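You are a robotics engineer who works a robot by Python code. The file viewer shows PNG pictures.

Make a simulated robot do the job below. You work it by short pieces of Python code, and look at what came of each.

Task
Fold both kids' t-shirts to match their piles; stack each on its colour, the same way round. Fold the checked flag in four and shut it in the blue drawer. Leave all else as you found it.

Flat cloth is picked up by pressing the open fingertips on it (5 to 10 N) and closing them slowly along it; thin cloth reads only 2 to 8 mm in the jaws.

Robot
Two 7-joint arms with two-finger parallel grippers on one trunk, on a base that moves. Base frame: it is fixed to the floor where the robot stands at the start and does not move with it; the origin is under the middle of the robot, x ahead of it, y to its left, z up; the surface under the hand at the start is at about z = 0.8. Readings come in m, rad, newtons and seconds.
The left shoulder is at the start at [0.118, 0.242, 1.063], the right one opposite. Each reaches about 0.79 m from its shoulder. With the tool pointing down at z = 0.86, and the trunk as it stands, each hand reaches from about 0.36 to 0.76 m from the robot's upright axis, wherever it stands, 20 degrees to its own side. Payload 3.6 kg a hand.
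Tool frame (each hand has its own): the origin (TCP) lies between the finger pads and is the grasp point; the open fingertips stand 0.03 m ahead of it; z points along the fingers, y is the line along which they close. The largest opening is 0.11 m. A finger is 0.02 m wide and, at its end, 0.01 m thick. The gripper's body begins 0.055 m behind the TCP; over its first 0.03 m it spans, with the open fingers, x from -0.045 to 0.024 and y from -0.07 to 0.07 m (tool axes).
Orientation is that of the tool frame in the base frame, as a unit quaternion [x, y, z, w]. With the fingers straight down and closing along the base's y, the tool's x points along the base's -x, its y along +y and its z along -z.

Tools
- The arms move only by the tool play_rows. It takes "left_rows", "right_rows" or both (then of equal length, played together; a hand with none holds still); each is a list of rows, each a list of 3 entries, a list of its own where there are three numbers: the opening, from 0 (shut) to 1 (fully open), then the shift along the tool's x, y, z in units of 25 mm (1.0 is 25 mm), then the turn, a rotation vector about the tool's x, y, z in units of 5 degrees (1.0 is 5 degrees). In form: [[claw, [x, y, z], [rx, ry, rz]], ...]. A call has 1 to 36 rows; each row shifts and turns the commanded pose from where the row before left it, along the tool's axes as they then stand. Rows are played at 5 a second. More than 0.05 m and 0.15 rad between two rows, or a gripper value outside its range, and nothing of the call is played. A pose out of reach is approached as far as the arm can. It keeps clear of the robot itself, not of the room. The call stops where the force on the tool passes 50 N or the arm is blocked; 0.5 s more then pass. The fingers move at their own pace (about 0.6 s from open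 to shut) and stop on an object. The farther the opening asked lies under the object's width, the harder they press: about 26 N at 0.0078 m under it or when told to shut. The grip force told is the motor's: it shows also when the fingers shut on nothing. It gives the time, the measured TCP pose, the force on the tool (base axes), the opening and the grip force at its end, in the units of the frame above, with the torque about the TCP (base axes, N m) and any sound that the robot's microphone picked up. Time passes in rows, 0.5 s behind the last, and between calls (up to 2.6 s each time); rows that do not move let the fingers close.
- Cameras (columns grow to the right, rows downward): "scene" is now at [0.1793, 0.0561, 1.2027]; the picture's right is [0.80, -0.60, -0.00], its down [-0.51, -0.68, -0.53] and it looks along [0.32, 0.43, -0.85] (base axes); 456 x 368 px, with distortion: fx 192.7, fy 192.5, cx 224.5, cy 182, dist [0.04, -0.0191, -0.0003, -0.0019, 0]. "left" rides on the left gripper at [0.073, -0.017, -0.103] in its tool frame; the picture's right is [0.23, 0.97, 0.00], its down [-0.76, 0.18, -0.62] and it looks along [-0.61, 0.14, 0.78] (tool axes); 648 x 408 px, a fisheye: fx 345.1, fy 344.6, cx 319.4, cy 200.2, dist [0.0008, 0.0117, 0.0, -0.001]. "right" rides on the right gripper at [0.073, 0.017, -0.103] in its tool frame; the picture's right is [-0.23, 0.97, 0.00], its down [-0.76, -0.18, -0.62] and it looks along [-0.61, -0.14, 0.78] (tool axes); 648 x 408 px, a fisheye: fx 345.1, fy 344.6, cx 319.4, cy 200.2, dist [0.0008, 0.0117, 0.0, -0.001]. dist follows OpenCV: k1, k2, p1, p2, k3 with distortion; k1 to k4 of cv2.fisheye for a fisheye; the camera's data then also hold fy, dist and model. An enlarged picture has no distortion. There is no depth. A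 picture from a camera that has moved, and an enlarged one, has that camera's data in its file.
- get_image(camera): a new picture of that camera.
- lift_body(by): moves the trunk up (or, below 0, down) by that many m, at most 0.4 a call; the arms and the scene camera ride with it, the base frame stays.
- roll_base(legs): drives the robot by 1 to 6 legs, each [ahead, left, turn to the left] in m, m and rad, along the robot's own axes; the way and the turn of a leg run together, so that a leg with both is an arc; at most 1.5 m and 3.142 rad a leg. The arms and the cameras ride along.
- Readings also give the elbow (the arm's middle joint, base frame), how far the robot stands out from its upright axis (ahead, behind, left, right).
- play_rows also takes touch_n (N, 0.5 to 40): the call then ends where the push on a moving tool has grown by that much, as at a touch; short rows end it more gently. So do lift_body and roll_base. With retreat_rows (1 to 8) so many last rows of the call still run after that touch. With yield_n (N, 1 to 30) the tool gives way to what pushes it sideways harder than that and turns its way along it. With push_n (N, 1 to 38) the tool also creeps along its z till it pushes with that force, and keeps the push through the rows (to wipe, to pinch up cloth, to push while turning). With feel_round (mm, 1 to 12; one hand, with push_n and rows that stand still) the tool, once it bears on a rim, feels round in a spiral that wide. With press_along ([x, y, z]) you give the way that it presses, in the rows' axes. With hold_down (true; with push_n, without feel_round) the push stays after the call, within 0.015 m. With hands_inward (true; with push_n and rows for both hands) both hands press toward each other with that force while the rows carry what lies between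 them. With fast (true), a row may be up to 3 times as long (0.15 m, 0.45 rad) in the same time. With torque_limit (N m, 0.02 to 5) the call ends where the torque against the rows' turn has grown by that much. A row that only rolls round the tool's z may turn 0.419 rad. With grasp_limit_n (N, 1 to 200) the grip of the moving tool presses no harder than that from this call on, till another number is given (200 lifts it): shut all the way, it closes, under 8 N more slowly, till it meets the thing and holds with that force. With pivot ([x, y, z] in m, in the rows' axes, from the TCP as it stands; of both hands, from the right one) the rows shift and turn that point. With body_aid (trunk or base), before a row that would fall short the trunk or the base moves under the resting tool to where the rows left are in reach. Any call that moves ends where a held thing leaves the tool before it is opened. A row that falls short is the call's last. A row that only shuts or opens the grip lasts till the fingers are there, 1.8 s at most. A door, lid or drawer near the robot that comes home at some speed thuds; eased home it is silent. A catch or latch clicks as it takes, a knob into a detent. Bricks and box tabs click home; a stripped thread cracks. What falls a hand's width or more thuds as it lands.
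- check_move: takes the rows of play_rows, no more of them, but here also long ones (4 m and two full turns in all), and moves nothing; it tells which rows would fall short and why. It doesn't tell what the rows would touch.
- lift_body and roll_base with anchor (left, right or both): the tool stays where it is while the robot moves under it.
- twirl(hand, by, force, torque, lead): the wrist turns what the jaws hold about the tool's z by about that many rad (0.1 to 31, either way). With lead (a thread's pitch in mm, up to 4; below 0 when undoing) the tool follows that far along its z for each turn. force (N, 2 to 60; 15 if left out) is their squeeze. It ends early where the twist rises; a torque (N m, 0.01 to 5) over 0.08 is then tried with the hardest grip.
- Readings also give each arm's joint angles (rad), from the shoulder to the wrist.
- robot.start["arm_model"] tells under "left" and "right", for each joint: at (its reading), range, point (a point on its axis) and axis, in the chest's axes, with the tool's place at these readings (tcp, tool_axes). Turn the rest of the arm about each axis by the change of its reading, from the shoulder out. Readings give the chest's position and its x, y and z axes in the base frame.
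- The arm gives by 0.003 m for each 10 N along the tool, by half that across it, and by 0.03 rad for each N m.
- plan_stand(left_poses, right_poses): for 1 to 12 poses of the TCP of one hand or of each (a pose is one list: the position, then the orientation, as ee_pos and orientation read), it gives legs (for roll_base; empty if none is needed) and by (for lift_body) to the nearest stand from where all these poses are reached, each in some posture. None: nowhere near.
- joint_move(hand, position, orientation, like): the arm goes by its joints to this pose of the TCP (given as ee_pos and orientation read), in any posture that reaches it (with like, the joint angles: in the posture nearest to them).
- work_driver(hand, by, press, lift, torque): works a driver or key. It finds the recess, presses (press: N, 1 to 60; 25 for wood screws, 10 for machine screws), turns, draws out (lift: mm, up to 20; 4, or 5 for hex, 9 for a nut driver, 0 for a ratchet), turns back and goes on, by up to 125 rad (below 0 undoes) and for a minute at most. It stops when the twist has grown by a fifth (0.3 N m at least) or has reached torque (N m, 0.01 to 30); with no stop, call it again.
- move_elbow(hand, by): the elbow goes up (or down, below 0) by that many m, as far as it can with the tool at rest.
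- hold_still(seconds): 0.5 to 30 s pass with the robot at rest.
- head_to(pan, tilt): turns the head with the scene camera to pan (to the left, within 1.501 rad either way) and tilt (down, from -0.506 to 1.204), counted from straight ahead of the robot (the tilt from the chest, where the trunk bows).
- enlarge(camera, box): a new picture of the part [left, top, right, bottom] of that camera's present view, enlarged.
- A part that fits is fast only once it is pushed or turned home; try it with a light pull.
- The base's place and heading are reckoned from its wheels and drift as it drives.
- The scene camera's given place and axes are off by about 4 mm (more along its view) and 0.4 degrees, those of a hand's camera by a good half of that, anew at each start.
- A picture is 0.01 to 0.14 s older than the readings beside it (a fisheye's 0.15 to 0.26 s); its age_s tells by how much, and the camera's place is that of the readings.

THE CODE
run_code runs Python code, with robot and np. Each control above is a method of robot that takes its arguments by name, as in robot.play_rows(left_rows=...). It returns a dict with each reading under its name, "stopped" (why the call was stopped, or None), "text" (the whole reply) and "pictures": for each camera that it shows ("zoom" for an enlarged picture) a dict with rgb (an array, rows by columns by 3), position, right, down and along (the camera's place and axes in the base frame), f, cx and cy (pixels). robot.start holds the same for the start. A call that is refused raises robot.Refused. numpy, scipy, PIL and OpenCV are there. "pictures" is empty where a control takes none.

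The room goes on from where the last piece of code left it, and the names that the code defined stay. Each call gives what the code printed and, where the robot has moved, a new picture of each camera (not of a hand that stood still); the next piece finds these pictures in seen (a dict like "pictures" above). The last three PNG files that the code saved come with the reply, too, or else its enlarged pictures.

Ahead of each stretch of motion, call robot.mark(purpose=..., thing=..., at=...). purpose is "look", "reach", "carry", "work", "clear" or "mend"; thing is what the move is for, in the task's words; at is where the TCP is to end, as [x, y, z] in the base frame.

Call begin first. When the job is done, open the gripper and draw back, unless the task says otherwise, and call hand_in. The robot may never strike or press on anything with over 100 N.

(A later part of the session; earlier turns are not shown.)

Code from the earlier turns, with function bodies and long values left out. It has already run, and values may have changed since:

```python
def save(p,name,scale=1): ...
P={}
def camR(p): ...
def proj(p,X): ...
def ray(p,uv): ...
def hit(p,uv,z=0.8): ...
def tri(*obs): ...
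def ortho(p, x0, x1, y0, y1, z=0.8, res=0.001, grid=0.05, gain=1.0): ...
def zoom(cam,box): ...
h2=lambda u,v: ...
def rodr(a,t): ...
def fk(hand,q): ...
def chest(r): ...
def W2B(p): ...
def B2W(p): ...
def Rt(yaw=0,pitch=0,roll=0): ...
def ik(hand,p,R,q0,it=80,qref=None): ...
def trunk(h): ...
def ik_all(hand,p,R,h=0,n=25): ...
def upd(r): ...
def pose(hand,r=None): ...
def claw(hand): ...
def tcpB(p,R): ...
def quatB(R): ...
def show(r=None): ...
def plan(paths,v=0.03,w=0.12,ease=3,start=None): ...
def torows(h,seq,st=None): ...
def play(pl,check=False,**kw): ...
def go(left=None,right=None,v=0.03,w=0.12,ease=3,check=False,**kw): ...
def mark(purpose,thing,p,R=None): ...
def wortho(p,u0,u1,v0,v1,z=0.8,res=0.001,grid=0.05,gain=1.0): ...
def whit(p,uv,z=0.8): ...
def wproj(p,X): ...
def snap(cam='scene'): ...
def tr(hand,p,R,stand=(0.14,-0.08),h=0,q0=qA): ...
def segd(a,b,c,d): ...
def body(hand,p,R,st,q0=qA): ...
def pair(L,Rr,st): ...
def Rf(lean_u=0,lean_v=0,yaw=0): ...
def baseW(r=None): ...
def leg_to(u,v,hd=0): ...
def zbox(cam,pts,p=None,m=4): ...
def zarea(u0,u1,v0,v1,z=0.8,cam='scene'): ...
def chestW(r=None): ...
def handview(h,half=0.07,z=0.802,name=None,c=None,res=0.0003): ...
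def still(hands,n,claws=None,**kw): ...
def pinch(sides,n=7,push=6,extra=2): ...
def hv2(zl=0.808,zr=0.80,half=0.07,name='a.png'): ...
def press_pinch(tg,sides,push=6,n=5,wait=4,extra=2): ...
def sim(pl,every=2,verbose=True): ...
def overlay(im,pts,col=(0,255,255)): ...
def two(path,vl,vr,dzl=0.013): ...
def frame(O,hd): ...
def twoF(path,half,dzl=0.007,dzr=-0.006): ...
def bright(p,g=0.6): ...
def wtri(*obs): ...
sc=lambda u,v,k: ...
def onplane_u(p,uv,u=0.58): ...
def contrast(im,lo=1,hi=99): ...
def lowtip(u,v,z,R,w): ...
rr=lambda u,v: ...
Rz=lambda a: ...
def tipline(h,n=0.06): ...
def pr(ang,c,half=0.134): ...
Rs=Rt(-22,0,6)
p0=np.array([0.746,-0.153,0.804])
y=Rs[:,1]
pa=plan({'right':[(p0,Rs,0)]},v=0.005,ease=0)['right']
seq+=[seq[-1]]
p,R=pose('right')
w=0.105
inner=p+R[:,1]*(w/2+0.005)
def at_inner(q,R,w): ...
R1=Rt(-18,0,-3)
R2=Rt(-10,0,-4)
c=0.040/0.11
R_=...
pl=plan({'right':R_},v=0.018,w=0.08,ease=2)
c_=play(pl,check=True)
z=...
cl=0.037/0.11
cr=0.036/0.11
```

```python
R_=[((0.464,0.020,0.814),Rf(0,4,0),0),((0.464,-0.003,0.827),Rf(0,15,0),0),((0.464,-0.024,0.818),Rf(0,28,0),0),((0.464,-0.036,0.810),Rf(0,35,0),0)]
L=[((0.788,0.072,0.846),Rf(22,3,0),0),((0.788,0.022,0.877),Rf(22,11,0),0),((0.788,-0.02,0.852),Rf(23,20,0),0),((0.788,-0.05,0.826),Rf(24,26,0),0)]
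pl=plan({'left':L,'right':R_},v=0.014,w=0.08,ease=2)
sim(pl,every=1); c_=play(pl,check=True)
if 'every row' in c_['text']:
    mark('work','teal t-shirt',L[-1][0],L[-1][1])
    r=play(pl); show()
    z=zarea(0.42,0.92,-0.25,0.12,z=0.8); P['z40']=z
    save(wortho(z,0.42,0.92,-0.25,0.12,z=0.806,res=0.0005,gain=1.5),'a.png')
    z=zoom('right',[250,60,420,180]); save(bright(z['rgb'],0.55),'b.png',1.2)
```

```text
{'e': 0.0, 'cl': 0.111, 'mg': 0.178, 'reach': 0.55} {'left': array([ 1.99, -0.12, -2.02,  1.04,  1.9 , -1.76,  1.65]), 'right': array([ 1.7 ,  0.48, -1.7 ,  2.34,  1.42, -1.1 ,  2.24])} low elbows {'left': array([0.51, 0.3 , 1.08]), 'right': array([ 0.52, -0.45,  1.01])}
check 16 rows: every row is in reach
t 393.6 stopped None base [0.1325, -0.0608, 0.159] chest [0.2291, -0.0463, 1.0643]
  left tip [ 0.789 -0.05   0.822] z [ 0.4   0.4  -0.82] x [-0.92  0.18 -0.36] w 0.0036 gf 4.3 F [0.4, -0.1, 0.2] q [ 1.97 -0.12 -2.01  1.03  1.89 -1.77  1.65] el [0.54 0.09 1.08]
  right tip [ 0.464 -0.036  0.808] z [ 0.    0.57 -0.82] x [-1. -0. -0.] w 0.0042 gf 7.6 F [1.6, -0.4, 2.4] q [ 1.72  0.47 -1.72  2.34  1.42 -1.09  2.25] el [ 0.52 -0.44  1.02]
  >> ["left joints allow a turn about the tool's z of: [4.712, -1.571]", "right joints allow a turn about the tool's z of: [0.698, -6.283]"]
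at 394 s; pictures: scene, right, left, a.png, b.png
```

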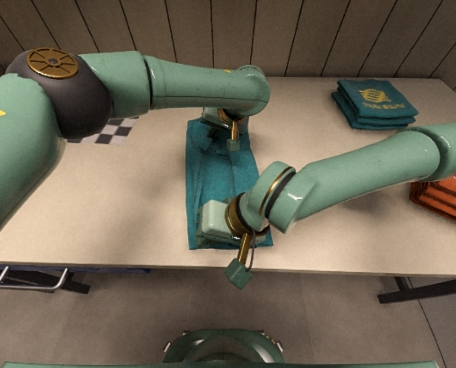

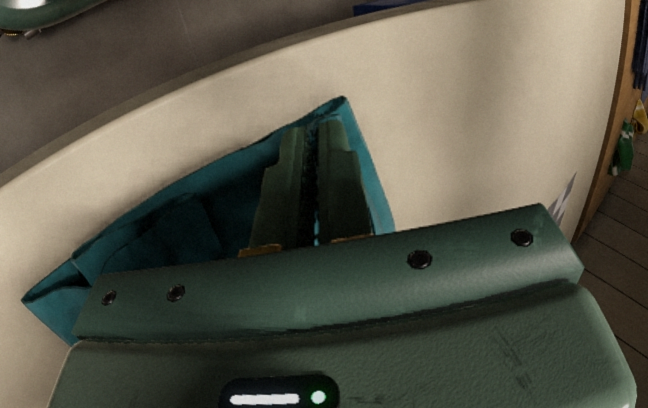

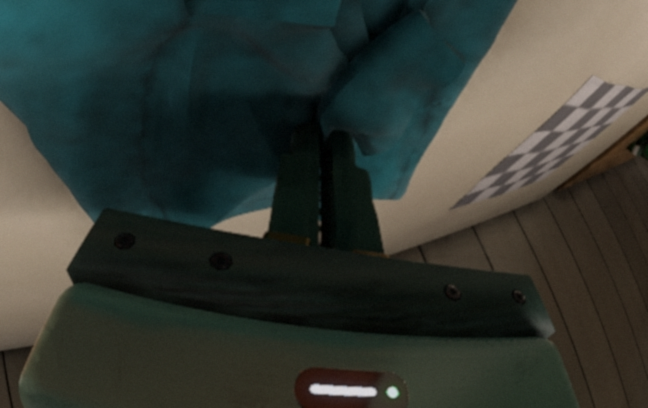

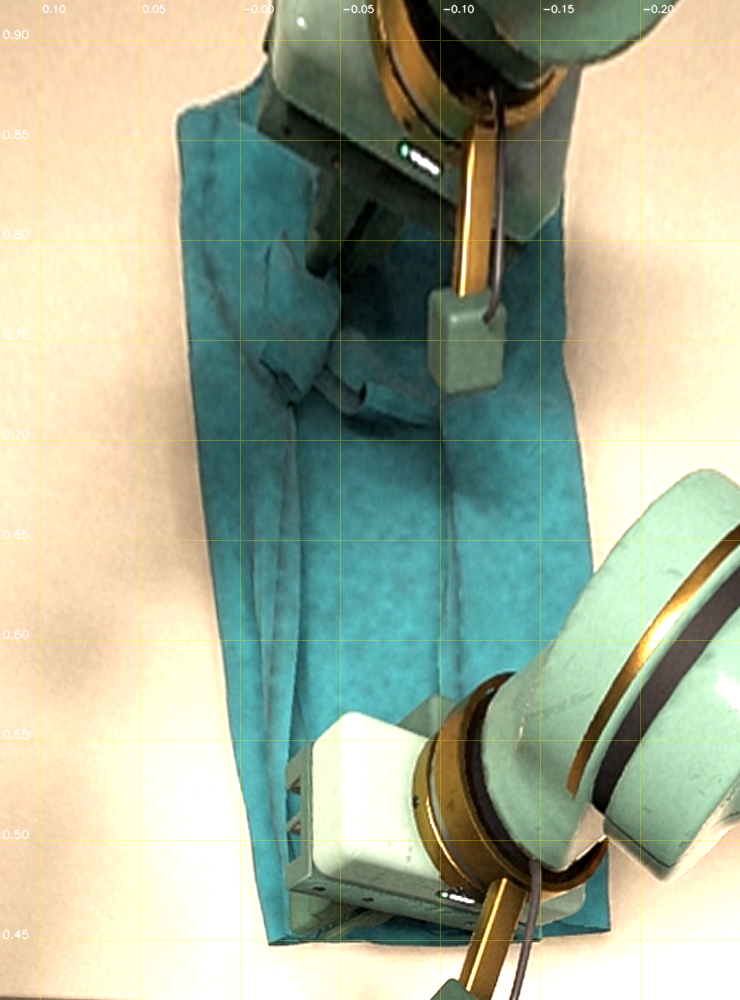

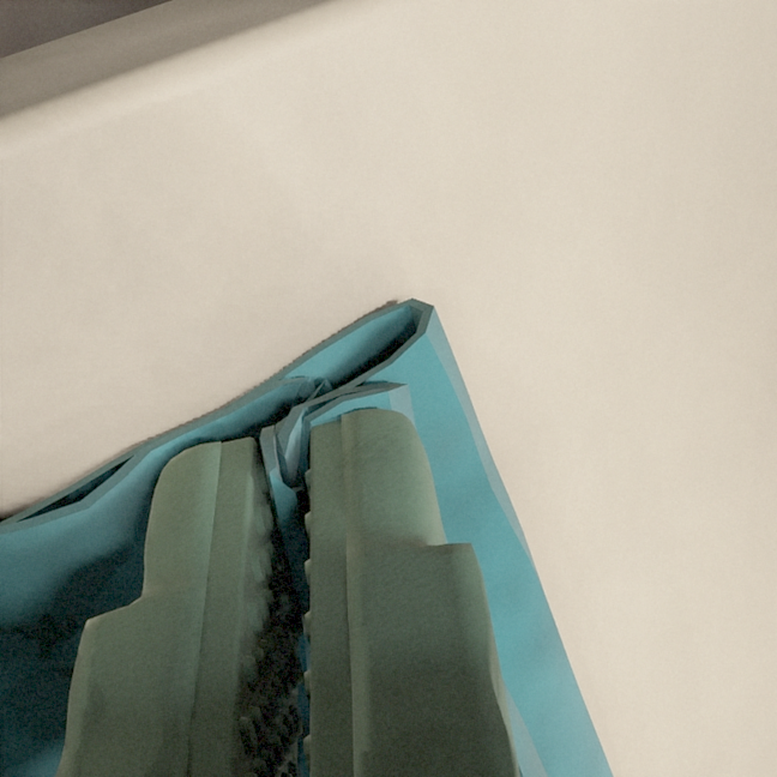

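```python
c1=0.016/0.11; c2=0.018/0.11
pa=plan({'left':[((0.788,-0.075,0.824),Rf(24,26,0),0)],'right':[((0.464,-0.033,0.812),Rf(0,35,0),0)]},v=0.007,ease=1)
op={'left':[((0.788,-0.075,0.827),Rf(24,26,0),c2)]*3,'right':[((0.464,-0.034,0.815),Rf(0,35,0),c1)]*3}
R_=[((0.464,-0.058,0.832),Rf(0,33,0),c1),((0.475,-0.10,0.86),Rf(0,24,0),c1),((0.50,-0.15,0.88),Rf(0,12,0),0.05),((0.52,-0.19,0.885),Rf(0,4,0),0)]
L=[((0.78,-0.092,0.853),Rf(24,24,0),c2),((0.775,-0.07,0.885),Rf(20,15,0),c2),((0.765,-0.01,0.885),Rf(12,4,8),0.05),((0.755,0.03,0.86),Rf(6,-3,15),0)]
pb=plan({'left':L,'right':R_},v=0.022,w=0.1,ease=2,start={h:op[h][-1] for h in op})
pl={h:pa[h]+op[h]+pb[h] for h in pa}
sim(pl,every=1); c_=play(pl,check=True)
if 'every row' in c_['text']:
    mark('clear','teal t-shirt',L[-1][0],L[-1][1])
    r=play(pl); show()
    z=zarea(0.42,0.92,-0.25,0.12,z=0.8); P['z41']=z
    save(wortho(z,0.42,0.92,-0.25,0.12,z=0.806,res=0.0005,gain=1.5),'a.png')
    save(handview('left',0.10,z=0.812,c=(0.77,-0.04)),'c.png')
```

```text
{'e': 0.0, 'cl': 0.094, 'mg': 0.114, 'reach': 0.564} {'left': array([ 2.02,  0.4 , -1.77,  1.33,  2.19, -1.63,  1.68]), 'right': array([ 2.23,  0.63, -1.8 ,  2.25,  2.27, -1.57,  2.01])} low elbows {'left': array([0.54, 0.07, 1.08]), 'right': array([ 0.52, -0.44,  1.01])}
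check 20 rows: every row is in reach
t 397.9 stopped None base [0.1325, -0.0608, 0.159] chest [0.229, -0.0461, 1.0645]
  left tip [0.754 0.03  0.86 ] z [ 0.11 -0.06 -0.99] x [-0.96 -0.26 -0.09] w 0.0 gf 20.8 F [0.3, -0.2, 0.2] q [ 2.02  0.4  -1.78  1.35  2.19 -1.62  1.68] el [0.53 0.25 1.1 ]
  right tip [ 0.519 -0.19   0.884] z [ 0.    0.08 -1.  ] x [-1. -0. -0.] w 0.0 gf 20.6 F [0.2, -0.4, 0.0] q [ 2.22  0.64 -1.8   2.26  2.26 -1.56  2.02] el [ 0.49 -0.49  1.15]
  >> ["left joints allow a turn about the tool's z of: [5.236, -1.745]", "right joints allow a turn about the tool's z of: [1.745, -5.76]"]
at 398 s; pictures: scene, right, left, a.png, c.png
```

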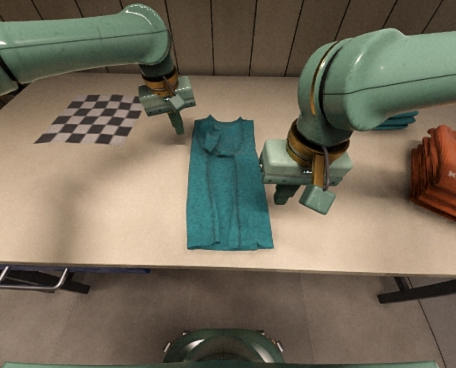

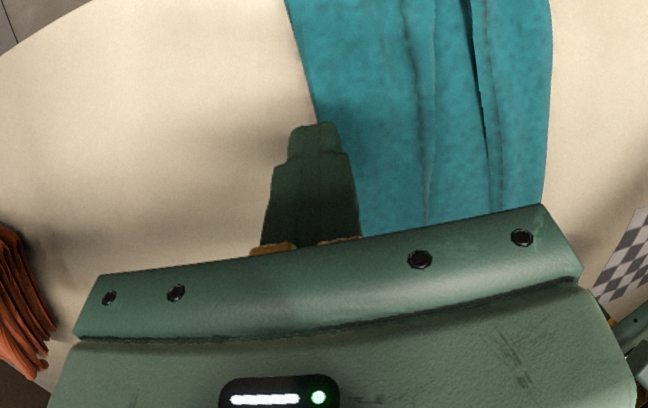

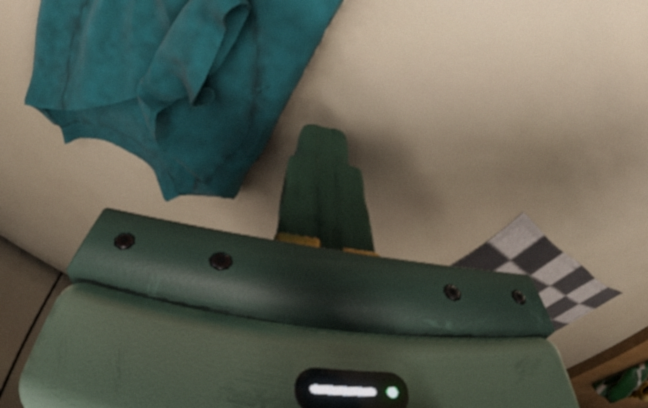

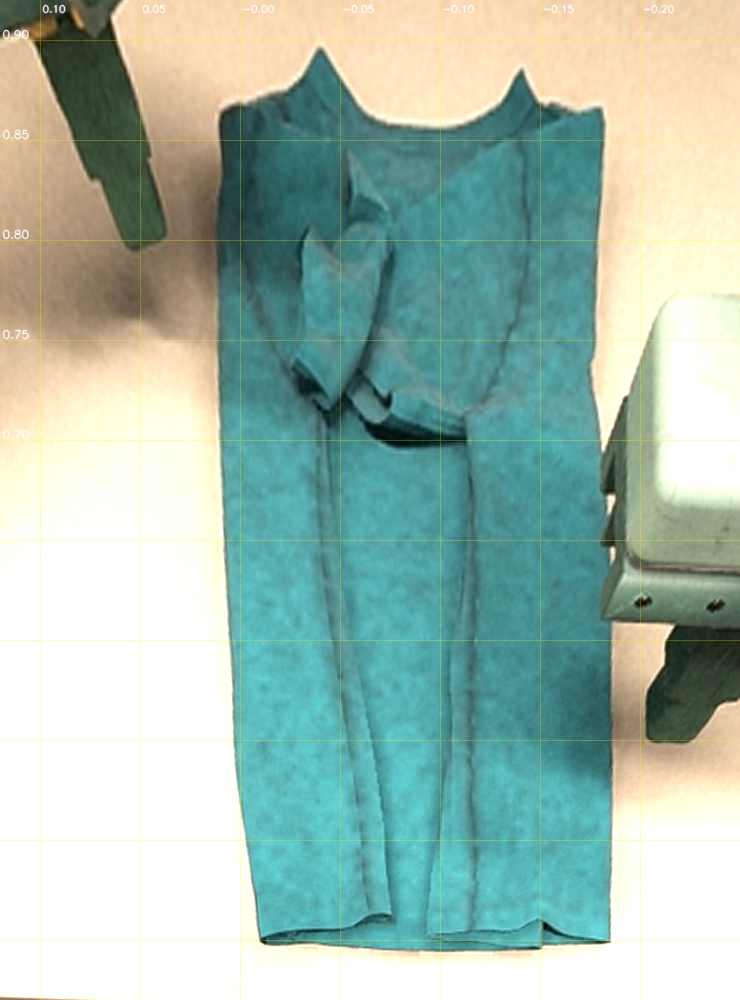

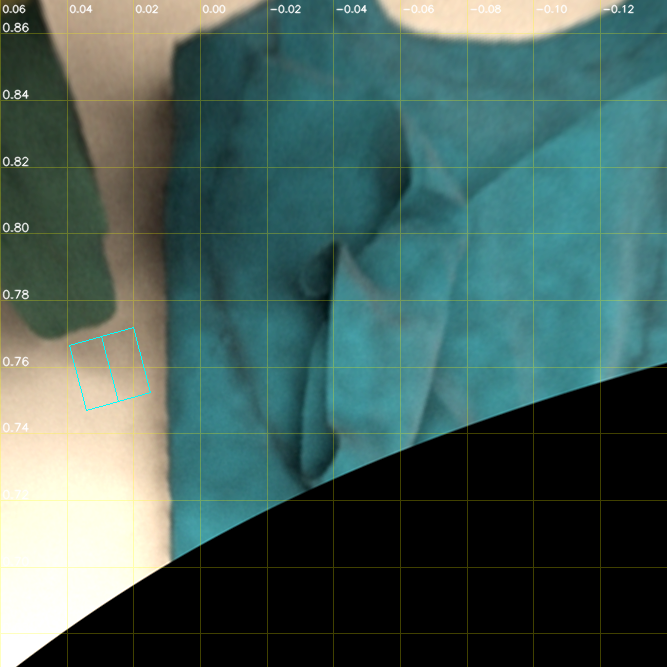

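```python
Rs=Rt(3,0,-6); p0=np.array([0.772,-0.010,0.811]); y=Rs[:,1]; print(y,Rs[:,2])
mark('reach','teal t-shirt',p0,Rs)
r=go(left=[((0.768,0.002,0.84),Rt(6,2,-5),0),((0.772,-0.009,0.821),Rs,0)],v=0.016,w=0.1,ease=2)
pa=plan({'left':[(p0,Rs,0)]},v=0.005,ease=0)['left']
seq=pa+[pa[-1]]*5+[(p0-y*w/2,Rs,w/0.11) for w in list(np.linspace(0,0.11,15)[1:])]
seq+=[seq[-1]]
sim({'left':seq})
mark('work','teal t-shirt',seq[-1][0],Rs)
r=play({'left':seq},push_n=5); show()
z=zarea(0.66,0.92,-0.22,0.05,z=0.81); P['z42']=z
save(bright(z['rgb'],0.6),'a.png',2)
```

```text
[-0.052  0.993 -0.105] [ 0.005 -0.104 -0.995]
{'e': 0.0, 'cl': 0.151, 'mg': 0.256, 'reach': 0.572} {'left': array([ 1.86,  0.05, -1.71,  0.84,  2.25, -1.68,  1.34]), 'right': array([ 2.22,  0.64, -1.8 ,  2.26,  2.26, -1.56,  2.02])} low elbows {'left': array([0.55, 0.14, 1.06]), 'right': array([ 0.49, -0.49,  1.15])}
t 404.3 stopped None base [0.1325, -0.0608, 0.159] chest [0.2291, -0.0463, 1.0644]
  left tip [ 0.775 -0.065  0.817] z [ 0.01 -0.1  -0.99] x [-1.   -0.05 -0.  ] w 0.1095 gf 0.2 F [-0.2, 0.6, 1.3] q [ 1.86  0.05 -1.69  0.85  2.24 -1.68  1.35] el [0.55 0.14 1.06]
  right tip [ 0.519 -0.19   0.884] z [ 0.    0.08 -1.  ] x [-1. -0. -0.] w 0.0 gf 20.8 F [0.4, -0.4, 0.0] q [ 2.22  0.64 -1.8   2.26  2.26 -1.56  2.02] el [ 0.49 -0.49  1.15]
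  >> ["left joints allow a turn about the tool's z of: [4.538, -1.92]"]
at 405 s; pictures: scene, left, a.png
```

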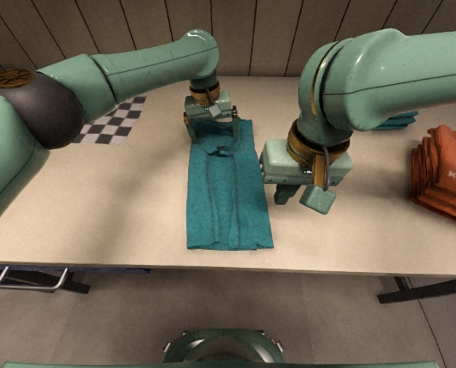

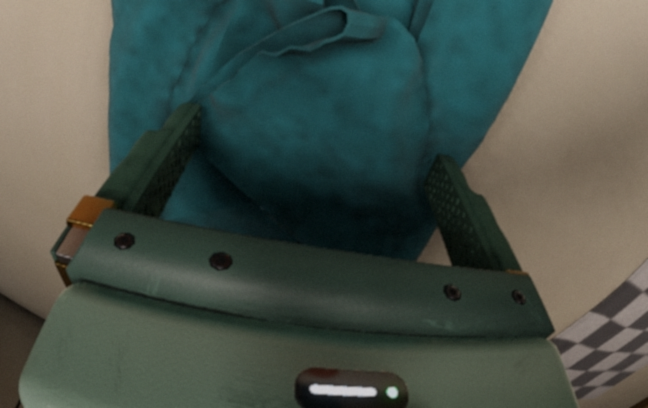

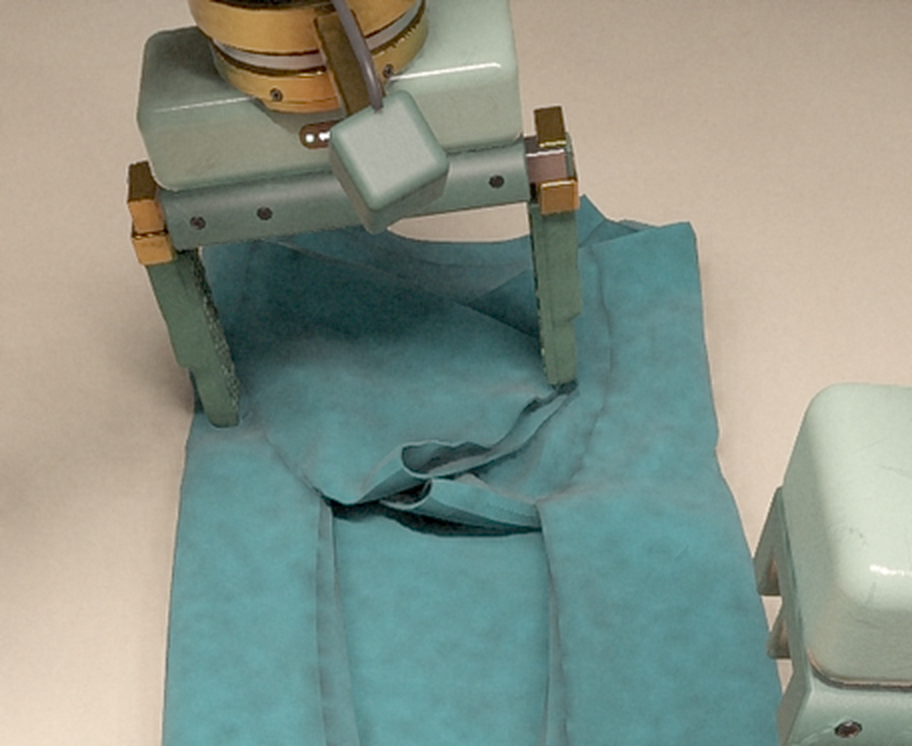

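```python
c=0.04/0.11
L=[((0.775,-0.062,0.845),Rt(0,0,-4),1.0),((0.785,-0.035,0.865),Rt(-40),0.7),((0.797,-0.015,0.85),Rt(-90),c)]
R_=[((0.56,-0.22,0.885),Rt(10),0.1),((0.70,-0.215,0.875),Rt(50),0.25),((0.797,-0.159,0.843),Rt(90),c)]
pl=plan({'left':L,'right':R_},v=0.028,w=0.13,ease=2)
sim(pl,every=1); c_=play(pl,check=True)
if 'every row' in c_['text']:
    mark('reach','teal t-shirt',(0.832,-0.159,0.843),Rt(90))
    r=play(pl)
    b=baseW(); print(b, leg_to(b[0]+0.035,b[1],b[2]))
    r=upd(robot.roll_base(legs=[[0.035,0,0]])); show()
    z=zarea(0.42,0.92,-0.25,0.12,z=0.8); P['z43']=z
    save(wortho(z,0.42,0.92,-0.25,0.12,z=0.806,res=0.0005,gain=1.5),'b.png')
    hv2(0.812,0.805,half=0.07,name='a.png')
```

```text
{'e': 0.0, 'cl': 0.044, 'mg': 0.27, 'reach': 0.586} {'left': array([ 1.83,  0.03, -1.46,  0.69,  2.13, -1.99, -0.26]), 'right': array([ 1.81,  0.02, -1.43,  0.67,  2.1 , -1.99, -0.28])} low elbows {'left': array([0.55, 0.14, 1.06]), 'right': array([ 0.55, -0.31,  1.05])}
check 16 rows: every row is in reach
[ 0.121 -0.082 -0.49 ] [0.035, 0.0003, 0.0]
t 409.9 stopped None base [0.1612, -0.0578, 0.163] chest [0.2634, -0.0408, 1.064]
  left tip [ 0.831 -0.015  0.85 ] z [-0.  0. -1.] x [-0.  1.  0.] w 0.0417 gf 0.1 F [0.3, -0.1, -0.2] q [ 1.83  0.04 -1.44  0.69  2.13 -2.01 -0.24] el [0.59 0.14 1.06]
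  right tip [ 0.831 -0.16   0.842] z [-0.01 -0.01 -1.  ] x [-0.   -1.    0.01] w 0.0384 gf 0.0 F [0.5, 0.2, -0.5] q [ 1.81  0.02 -1.42  0.67  2.09 -2.01 -0.27] el [ 0.58 -0.31  1.05]
at 410 s; pictures: scene, right, left, b.png, a.png
```

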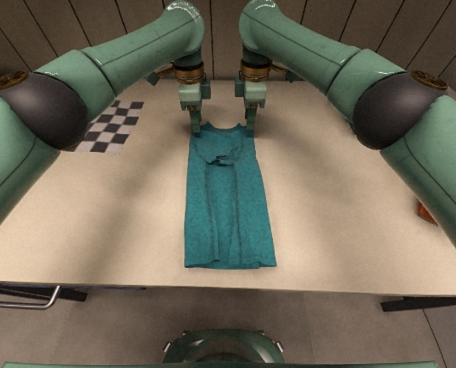

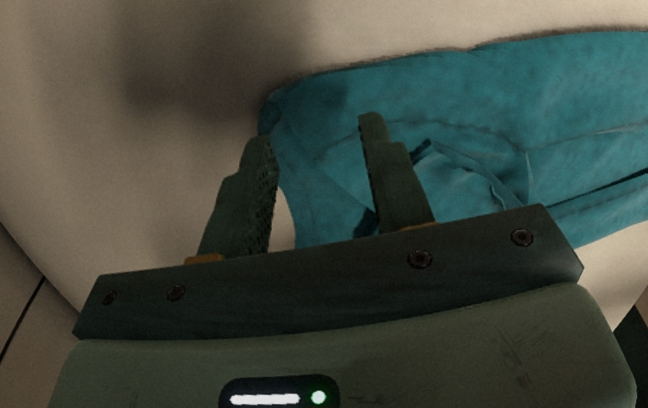

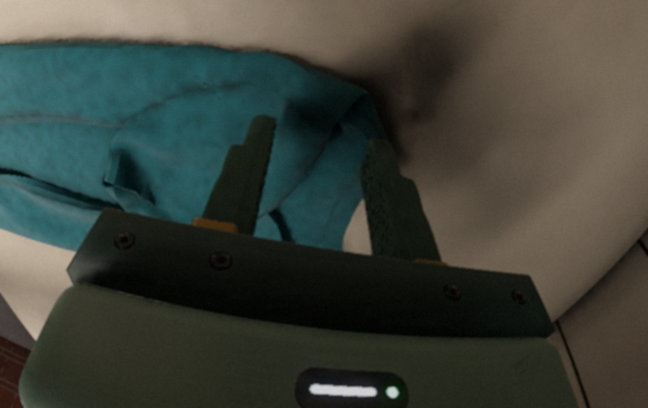

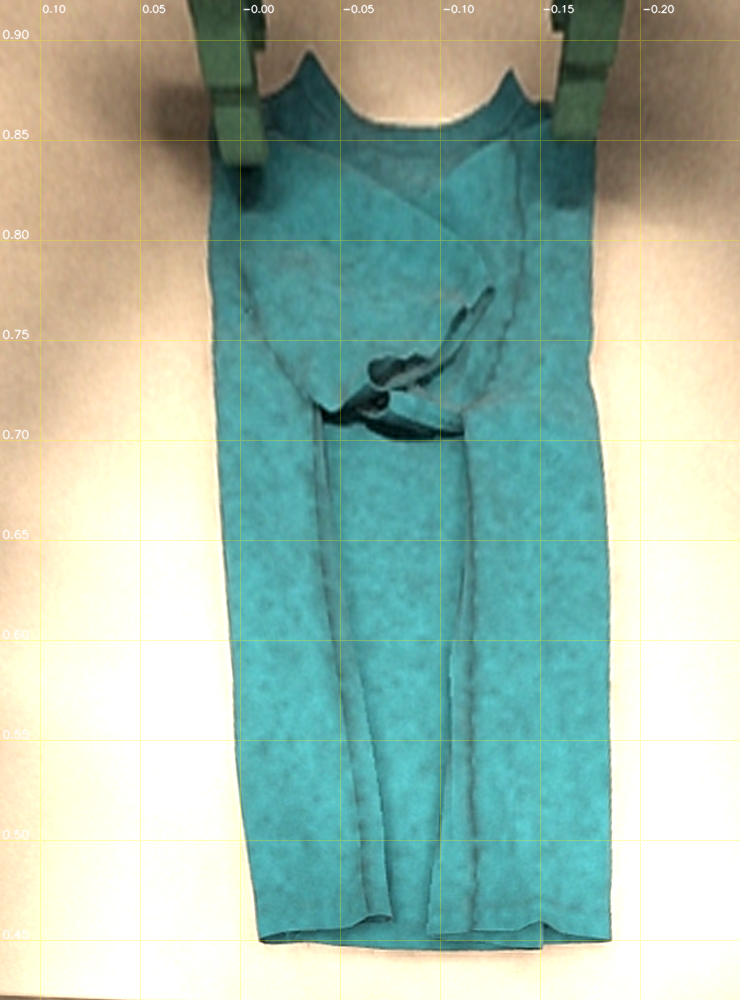

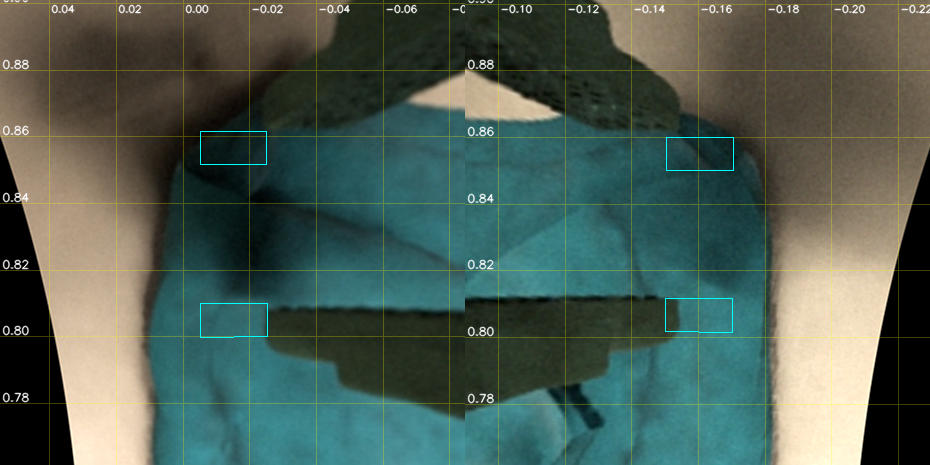

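```python
c=0.04/0.11
mark('reach','teal t-shirt',(0.822,-0.159,0.802),Rt(90))
r=go(left=[((0.82,-0.016,0.82),Rt(-90),c)],right=[((0.823,-0.158,0.812),Rt(90),c)],v=0.014,ease=1)
r=press_pinch({'left':((0.82,-0.016,0.811),Rt(-90)),'right':((0.823,-0.158,0.803),Rt(90))},{'left':-1,'right':1},n=8,wait=7,push=7)
show()
z=zarea(0.7,0.92,-0.22,0.05,z=0.81)
save(bright(z['rgb'],0.6),'a.png',2)
```

```text
t 415.9 stopped None base [0.1612, -0.0577, 0.163] chest [0.2629, -0.0408, 1.064]
  left tip [ 0.803 -0.016  0.809] z [ 0. -0. -1.] x [ 0.  1. -0.] w 0.0066 gf 9.2 F [2.4, -0.2, 7.1] q [ 1.75  0.16 -1.47  0.98  2.06 -1.92 -0.13] el [0.58 0.18 1.03]
  right tip [ 0.805 -0.158  0.797] z [ 0. -0. -1.] x [-0. -1.  0.] w 0.0048 gf 6.1 F [1.7, 1.0, 7.2] q [ 1.72  0.13 -1.44  0.93  2.02 -1.92 -0.16] el [ 0.58 -0.34  1.02]
  >> ["left joints allow a turn about the tool's z of: [2.967, -3.491]", "right joints allow a turn about the tool's z of: [3.491, -2.793]"]
at 416 s; pictures: scene, right, left, a.png
```

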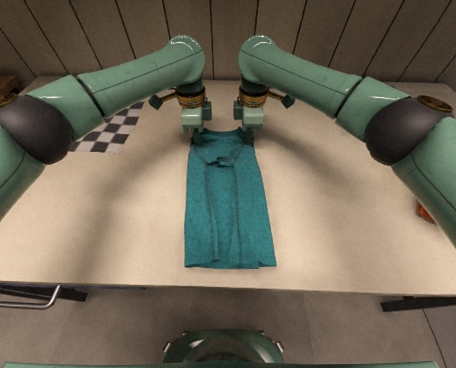

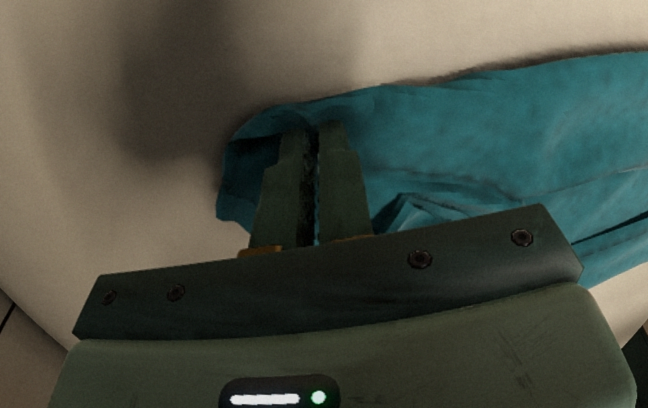

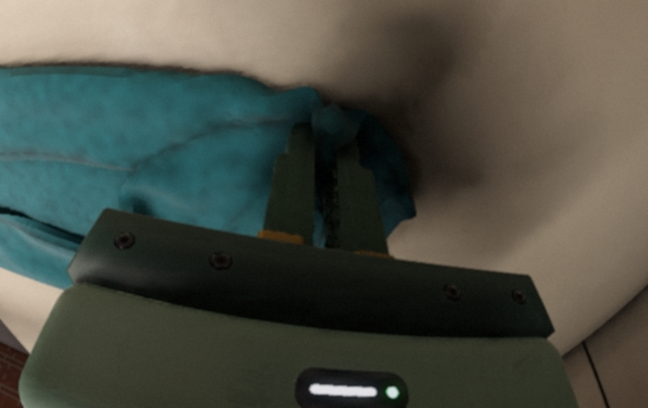

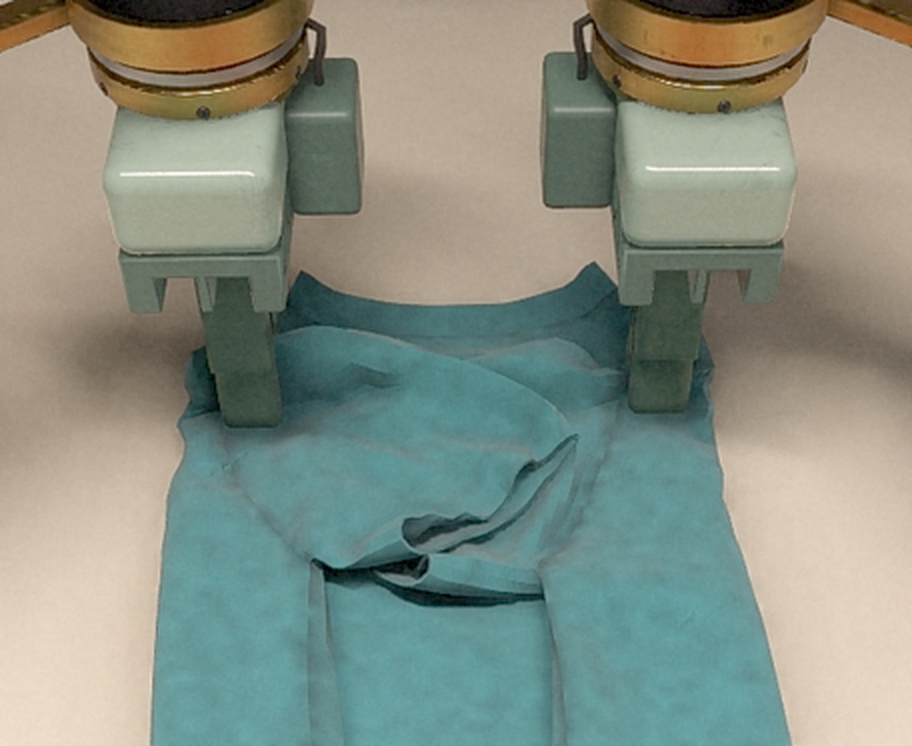

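```python
path=[(0.79,0.835,3,0.0),(0.755,0.877,11,0.002),(0.71,0.909,19,0.004),(0.665,0.924,26,0.006)]
L=[((u,-0.016-d,z+0.008),Rf(t,0,-90),0) for u,z,t,d in path]; R_=[((u+0.001,-0.158-d,z-0.002),Rf(t,0,90),0) for u,z,t,d in path]
pl=plan({'left':L,'right':R_},v=0.016,w=0.08,ease=2)
sim(pl,every=1); c_=play(pl,check=True)
if 'every row' in c_['text']:
    mark('work','teal t-shirt',R_[-1][0],R_[-1][1])
    r=play(pl); show()
    z=zarea(0.42,0.8,-0.25,0.08,z=0.85)
    save(bright(z['rgb'],0.6),'a.png',2)
```

```text
{'e': 0.0, 'cl': 0.042, 'mg': 0.4, 'reach': 0.56} {'left': array([ 2.08,  0.46, -1.56,  2.09,  1.98, -1.94,  0.69]), 'right': array([ 2.02,  0.5 , -1.54,  2.11,  1.95, -1.96,  0.67])} low elbows {'left': array([0.58, 0.18, 1.03]), 'right': array([ 0.58, -0.34,  1.02])}
check 15 rows: every row is in reach
t 419.5 stopped None base [0.1612, -0.0577, 0.163] chest [0.2636, -0.0408, 1.0639]
  left tip [ 0.664 -0.022  0.929] z [ 0.44 -0.   -0.9 ] x [ 0.  1. -0.] w 0.006 gf 8.1 F [0.5, -0.2, 0.2] q [ 2.08  0.46 -1.57  2.09  1.98 -1.94  0.7 ] el [0.56 0.27 1.12]
  right tip [ 0.666 -0.165  0.918] z [ 0.43  0.   -0.9 ] x [ 0.01 -1.    0.  ] w 0.0024 gf 25.9 F [0.2, -0.4, -0.5] q [ 2.02  0.51 -1.54  2.12  1.94 -1.96  0.66] el [ 0.55 -0.45  1.11]
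  >> ["left joints allow a turn about the tool's z of: [4.189, -2.443]", "right joints allow a turn about the tool's z of: [2.443, -4.014]"]
at 420 s; pictures: scene, right, left, a.png
```

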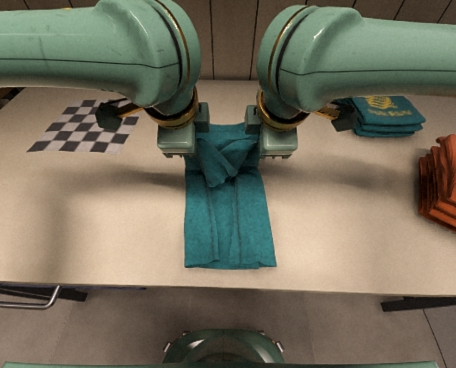

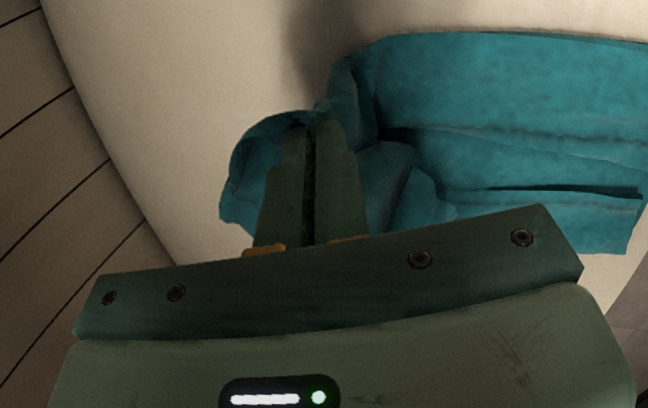

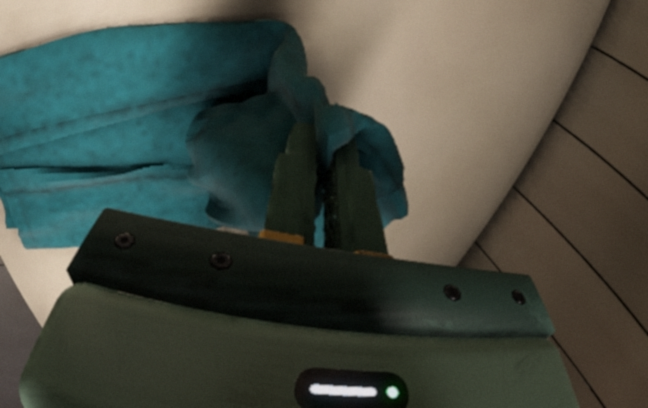

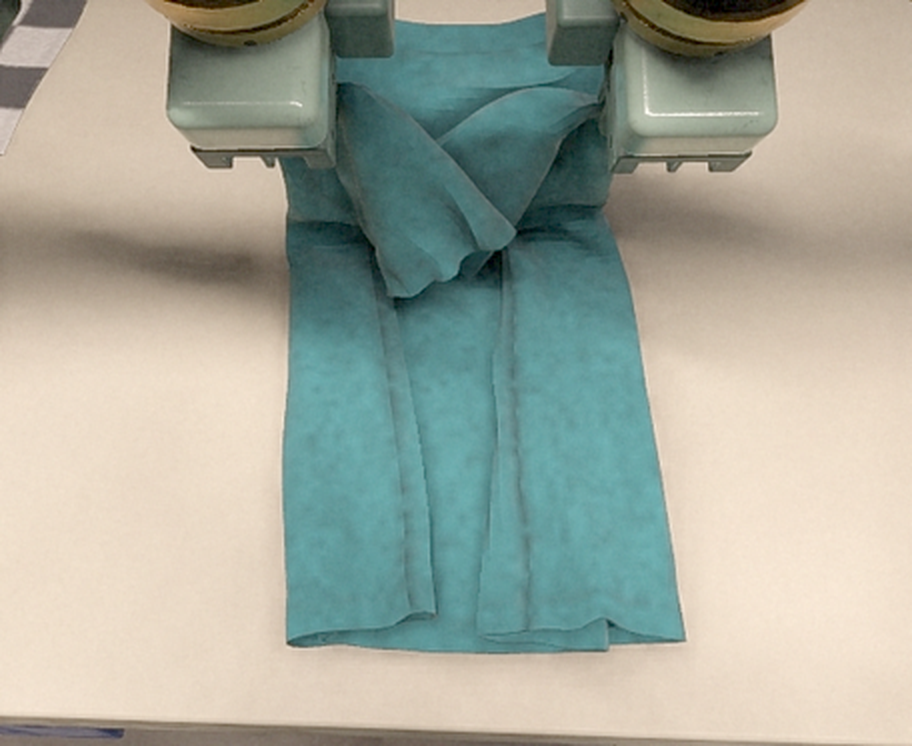

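```python
mark('work','teal t-shirt',pose('right')[0],pose('right')[1])
r=upd(robot.roll_base(legs=[[-0.185,0,0]],anchor='both')); show(); print(baseW())
path=[(0.625,0.905,36,0.008),(0.585,0.872,46,0.010),(0.558,0.842,54,0.012),(0.545,0.822,58,0.013)]
L=[((u,-0.016-d,z+0.008),Rf(t,0,-90),0) for u,z,t,d in path]; R_=[((u+0.001,-0.158-d,z-0.001),Rf(t,0,90),0) for u,z,t,d in path]
pl=plan({'left':L,'right':R_},v=0.016,w=0.08,ease=2)
sim(pl,every=1); c_=play(pl,check=True)
```

```text
t 424.2 stopped None base [-0.0217, -0.0878, 0.152] chest [0.0806, -0.0705, 1.0636]
  left tip [ 0.664 -0.023  0.928] z [ 0.43  0.   -0.9 ] x [0. 1. 0.] w 0.006 gf 8.6 F [0.5, -0.4, 0.1] q [ 1.91  0.25 -1.44  1.27  1.76 -1.81  0.01] el [0.4  0.21 1.08]
  right tip [ 0.666 -0.166  0.917] z [ 0.44 -0.   -0.9 ] x [ 0. -1.  0.] w 0.0024 gf 25.4 F [0.1, -0.2, -1.3] q [ 1.87  0.29 -1.4   1.3   1.72 -1.8  -0.03] el [ 0.39 -0.39  1.07]
[-0.036 -0.083 -0.891]
{'e': 0.0, 'cl': 0.042, 'mg': 0.364, 'reach': 0.512} {'left': array([ 1.67,  0.41, -1.78,  2.11,  0.95, -2.01,  0.89]), 'right': array([ 1.58,  0.52, -1.72,  2.15,  0.84, -1.93,  0.76])} low elbows {'left': array([0.38, 0.25, 1.  ]), 'right': array([ 0.36, -0.46,  0.98])}
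check 13 rows: every row is in reach
at 425 s; pictures: scene
```

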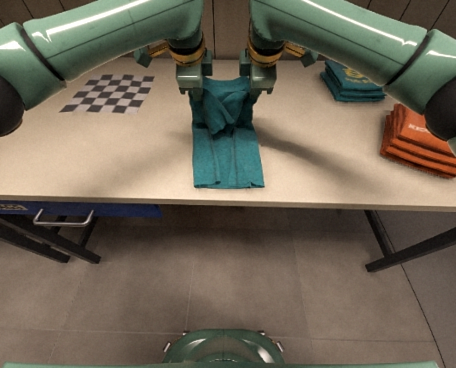

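```python
path=[(0.625,0.905,35,0.008),(0.585,0.872,44,0.010),(0.558,0.843,51,0.012),(0.545,0.823,55,0.013)]
L=[((u,-0.016-d,z+0.007),Rf(t,0,-90),0) for u,z,t,d in path]; R_=[((u+0.001,-0.158-d,z-0.002),Rf(t,0,90),0) for u,z,t,d in path]
pl=plan({'left':L,'right':R_},v=0.015,w=0.08,ease=2)
mark('work','teal t-shirt',R_[-1][0],R_[-1][1])
r=play(pl); show()
z=zarea(0.42,0.75,-0.25,0.08,z=0.81); P['z44']=z
save(bright(z['rgb'],0.6),'a.png',2)
save(np.hstack([handview('left',0.14,z=0.812,c=(0.56,-0.06),res=0.0005)[:555,:555],handview('right',0.14,z=0.805,c=(0.56,-0.14),res=0.0005)[:555,:555]]),'b.png')
```

```text
t 427.6 stopped None base [-0.0217, -0.0878, 0.152] chest [0.0802, -0.0706, 1.0637]
  left tip [ 0.545 -0.029  0.83 ] z [ 0.82  0.   -0.57] x [0. 1. 0.] w 0.0048 gf 26.7 F [1.0, -0.2, 0.7] q [ 1.68  0.42 -1.75  2.1   1.01 -1.98  0.85] el [0.38 0.26 1.  ]
  right tip [ 0.545 -0.171  0.822] z [ 0.82 -0.   -0.57] x [ 0.   -1.    0.01] w 0.0024 gf 25.4 F [-0.3, -0.1, -0.5] q [ 1.59  0.52 -1.69  2.14  0.9  -1.92  0.72] el [ 0.36 -0.46  0.98]
  >> ["left joints allow a turn about the tool's z of: [4.363, -3.665]", "right joints allow a turn about the tool's z of: [3.665, -4.363]"]
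at 430 s; pictures: scene, right, left, a.png, b.png
```

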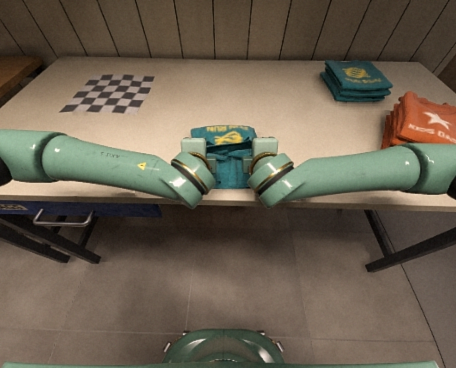

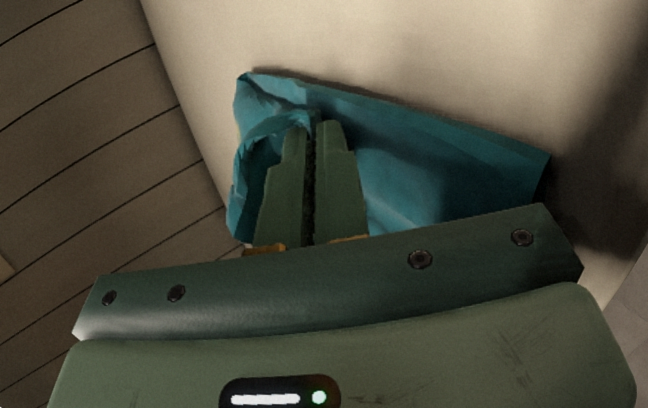

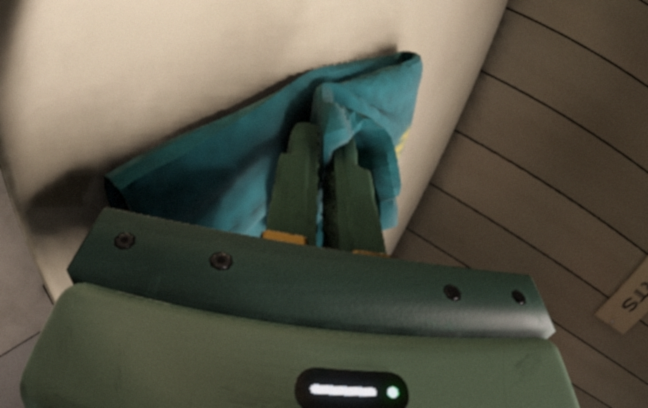

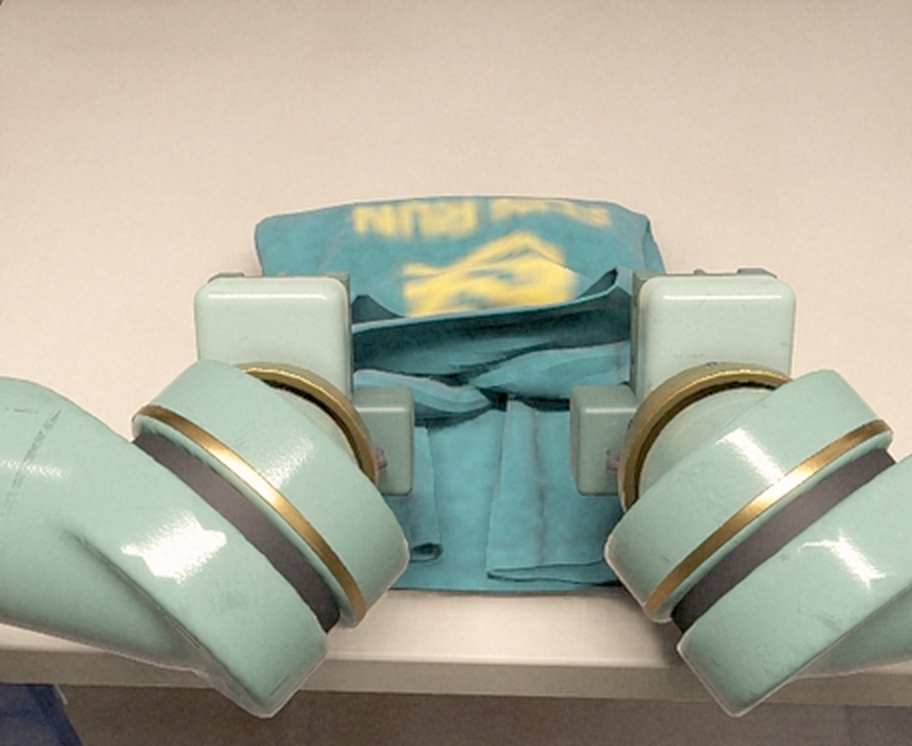

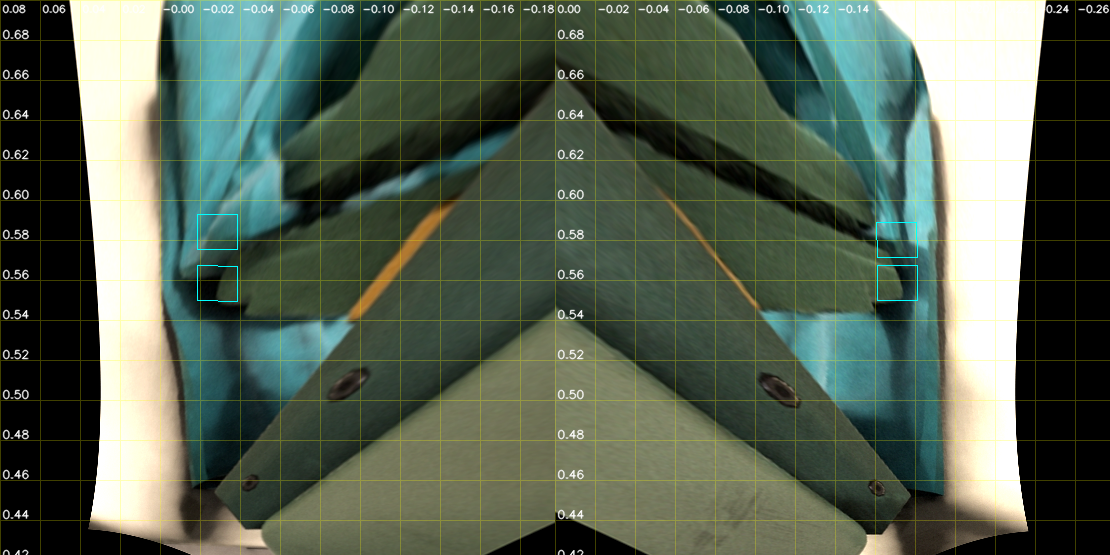

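```python
pl_=snap('left'); pr_=snap('right')
print('L crease',wtri((z,(128,113)),(pl_,(420,57))))
print('R crease',wtri((z,(327,112)),(pr_,(239,76))))
print('hem L',whit(pl_,(106,178),0.808),'hem R',whit(pr_,(551,156),0.802),'hem mid',whit(z,(235,296),0.802))
print('crease mid', [whit(z,(240,98),zz) for zz in (0.82,0.83,0.84)])
pile=zarea(0.8,1.08,-0.68,-0.40,z=0.85); P['z_pile2']=pile
save(bright(pile['rgb'],0.7),'a.png',2)
```

```text
L crease (array([0.629, 0.009, 0.836]), [array([-0.,  0.]), array([ 0.1, -0.1])])
R crease (array([ 0.661, -0.184,  0.808]), [array([-0.2,  0.2]), array([-0.4, -0.2])])
hem L [ 0.458 -0.02   0.808] hem R [ 0.453 -0.192  0.802] hem mid [ 0.445 -0.089  0.802]
crease mid [array([ 0.67 , -0.097,  0.82 ]), array([ 0.657, -0.096,  0.83 ]), array([ 0.644, -0.096,  0.84 ])]
at 434 s; pictures: a.png
```

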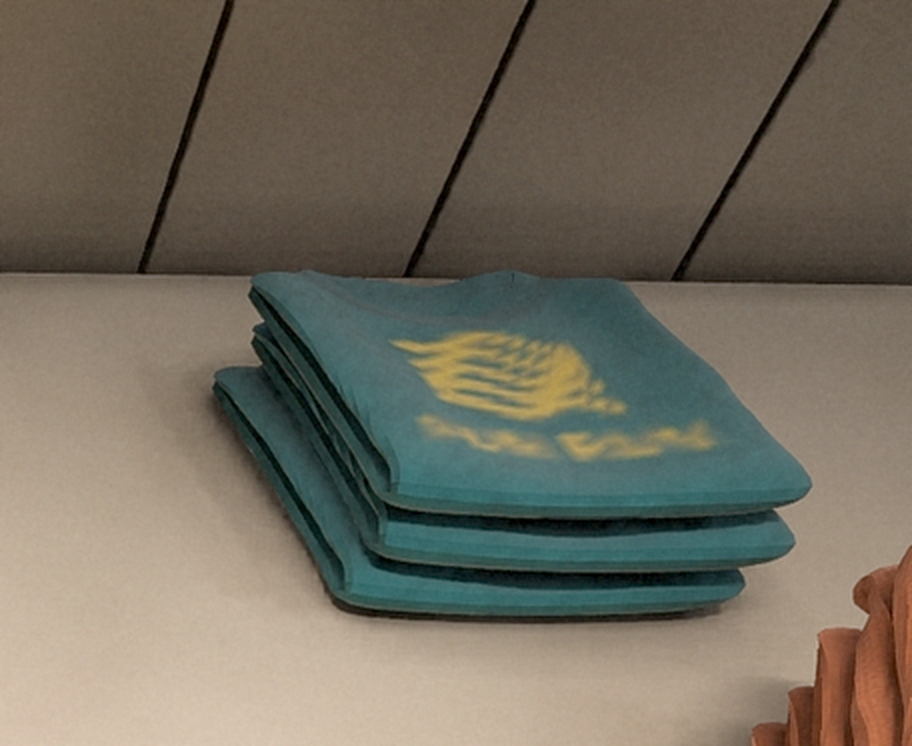

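```python
c1=0.02/0.11
pL,RL=pose('left'); pR,RR=pose('right')
op={'left':[(pL+[0,0,0.003],RL,c1*0.6),(pL+[0,0,0.006],RL,c1),(pL+[0,0,0.007],RL,c1)],'right':[(pR+[0,0,0.003],RR,c1*0.6),(pR+[0,0,0.006],RR,c1),(pR+[0,0,0.007],RR,c1)]}
L=[(pL+[-0.045,0,0.03],RL,c1),((0.48,0.02,0.90),Rf(48,0,-90),c1),((0.47,0.10,0.93),Rf(42,0,-90),0.3),((0.47,0.16,0.94),Rf(38,0,-90),0.3)]
R_=[(pR+[-0.045,0,0.03],RR,c1),((0.50,-0.17,0.895),Rf(42,0,70),0.4),((0.565,-0.125,0.915),Rf(20,0,32),0.8),((0.615,-0.10,0.88),Rf(4,0,2),1.0)]
pb=plan({'left':L,'right':R_},v=0.024,w=0.13,ease=2,start={h:op[h][-1] for h in op})
pl={h:op[h]+pb[h] for h in op}
sim(pl,every=1); c_=play(pl,check=True)
if 'every row' in c_['text']:
    mark('clear','teal t-shirt',R_[-1][0],R_[-1][1])
    r=play(pl); show()
    z=zarea(0.42,0.72,-0.25,0.06,z=0.81); P['z45']=z
    save(bright(z['rgb'],0.6),'a.png',2)
```

```text
{'e': 0.003, 'cl': 0.042, 'mg': 0.02, 'reach': 0.564} {'left': array([ 1.84,  1.15, -1.32,  2.48,  1.72, -1.89,  0.34]), 'right': array([ 1.82,  0.  , -1.33,  0.91,  2.06, -2.1 ,  1.55])} low elbows {'left': array([0.38, 0.26, 1.  ]), 'right': array([ 0.36, -0.46,  0.98])}
check 21 rows: every row is in reach
t 439.5 stopped None base [-0.0217, -0.0878, 0.152] chest [0.0801, -0.0704, 1.0637]
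  left tip [0.47  0.16  0.939] z [ 0.62 -0.   -0.79] x [ 0.  1. -0.] w 0.0318 gf 0.0 F [0.7, -0.2, 0.1] q [ 1.85  1.15 -1.32  2.48  1.72 -1.88  0.34] el [0.24 0.43 1.06]
  right tip [ 0.616 -0.1    0.88 ] z [ 0.07  0.   -1.  ] x [-1.   -0.03 -0.07] w 0.1092 gf 0.0 F [0.7, 0.2, -0.4] q [ 1.84  0.01 -1.38  0.91  2.09 -2.06  1.54] el [ 0.4  -0.3   1.06]
  >> ["left joints allow a turn about the tool's z of: [3.316, -2.618]", "right joints allow a turn about the tool's z of: [1.571, -4.712]"]
at 439 s; pictures: scene, right, left, a.png
```

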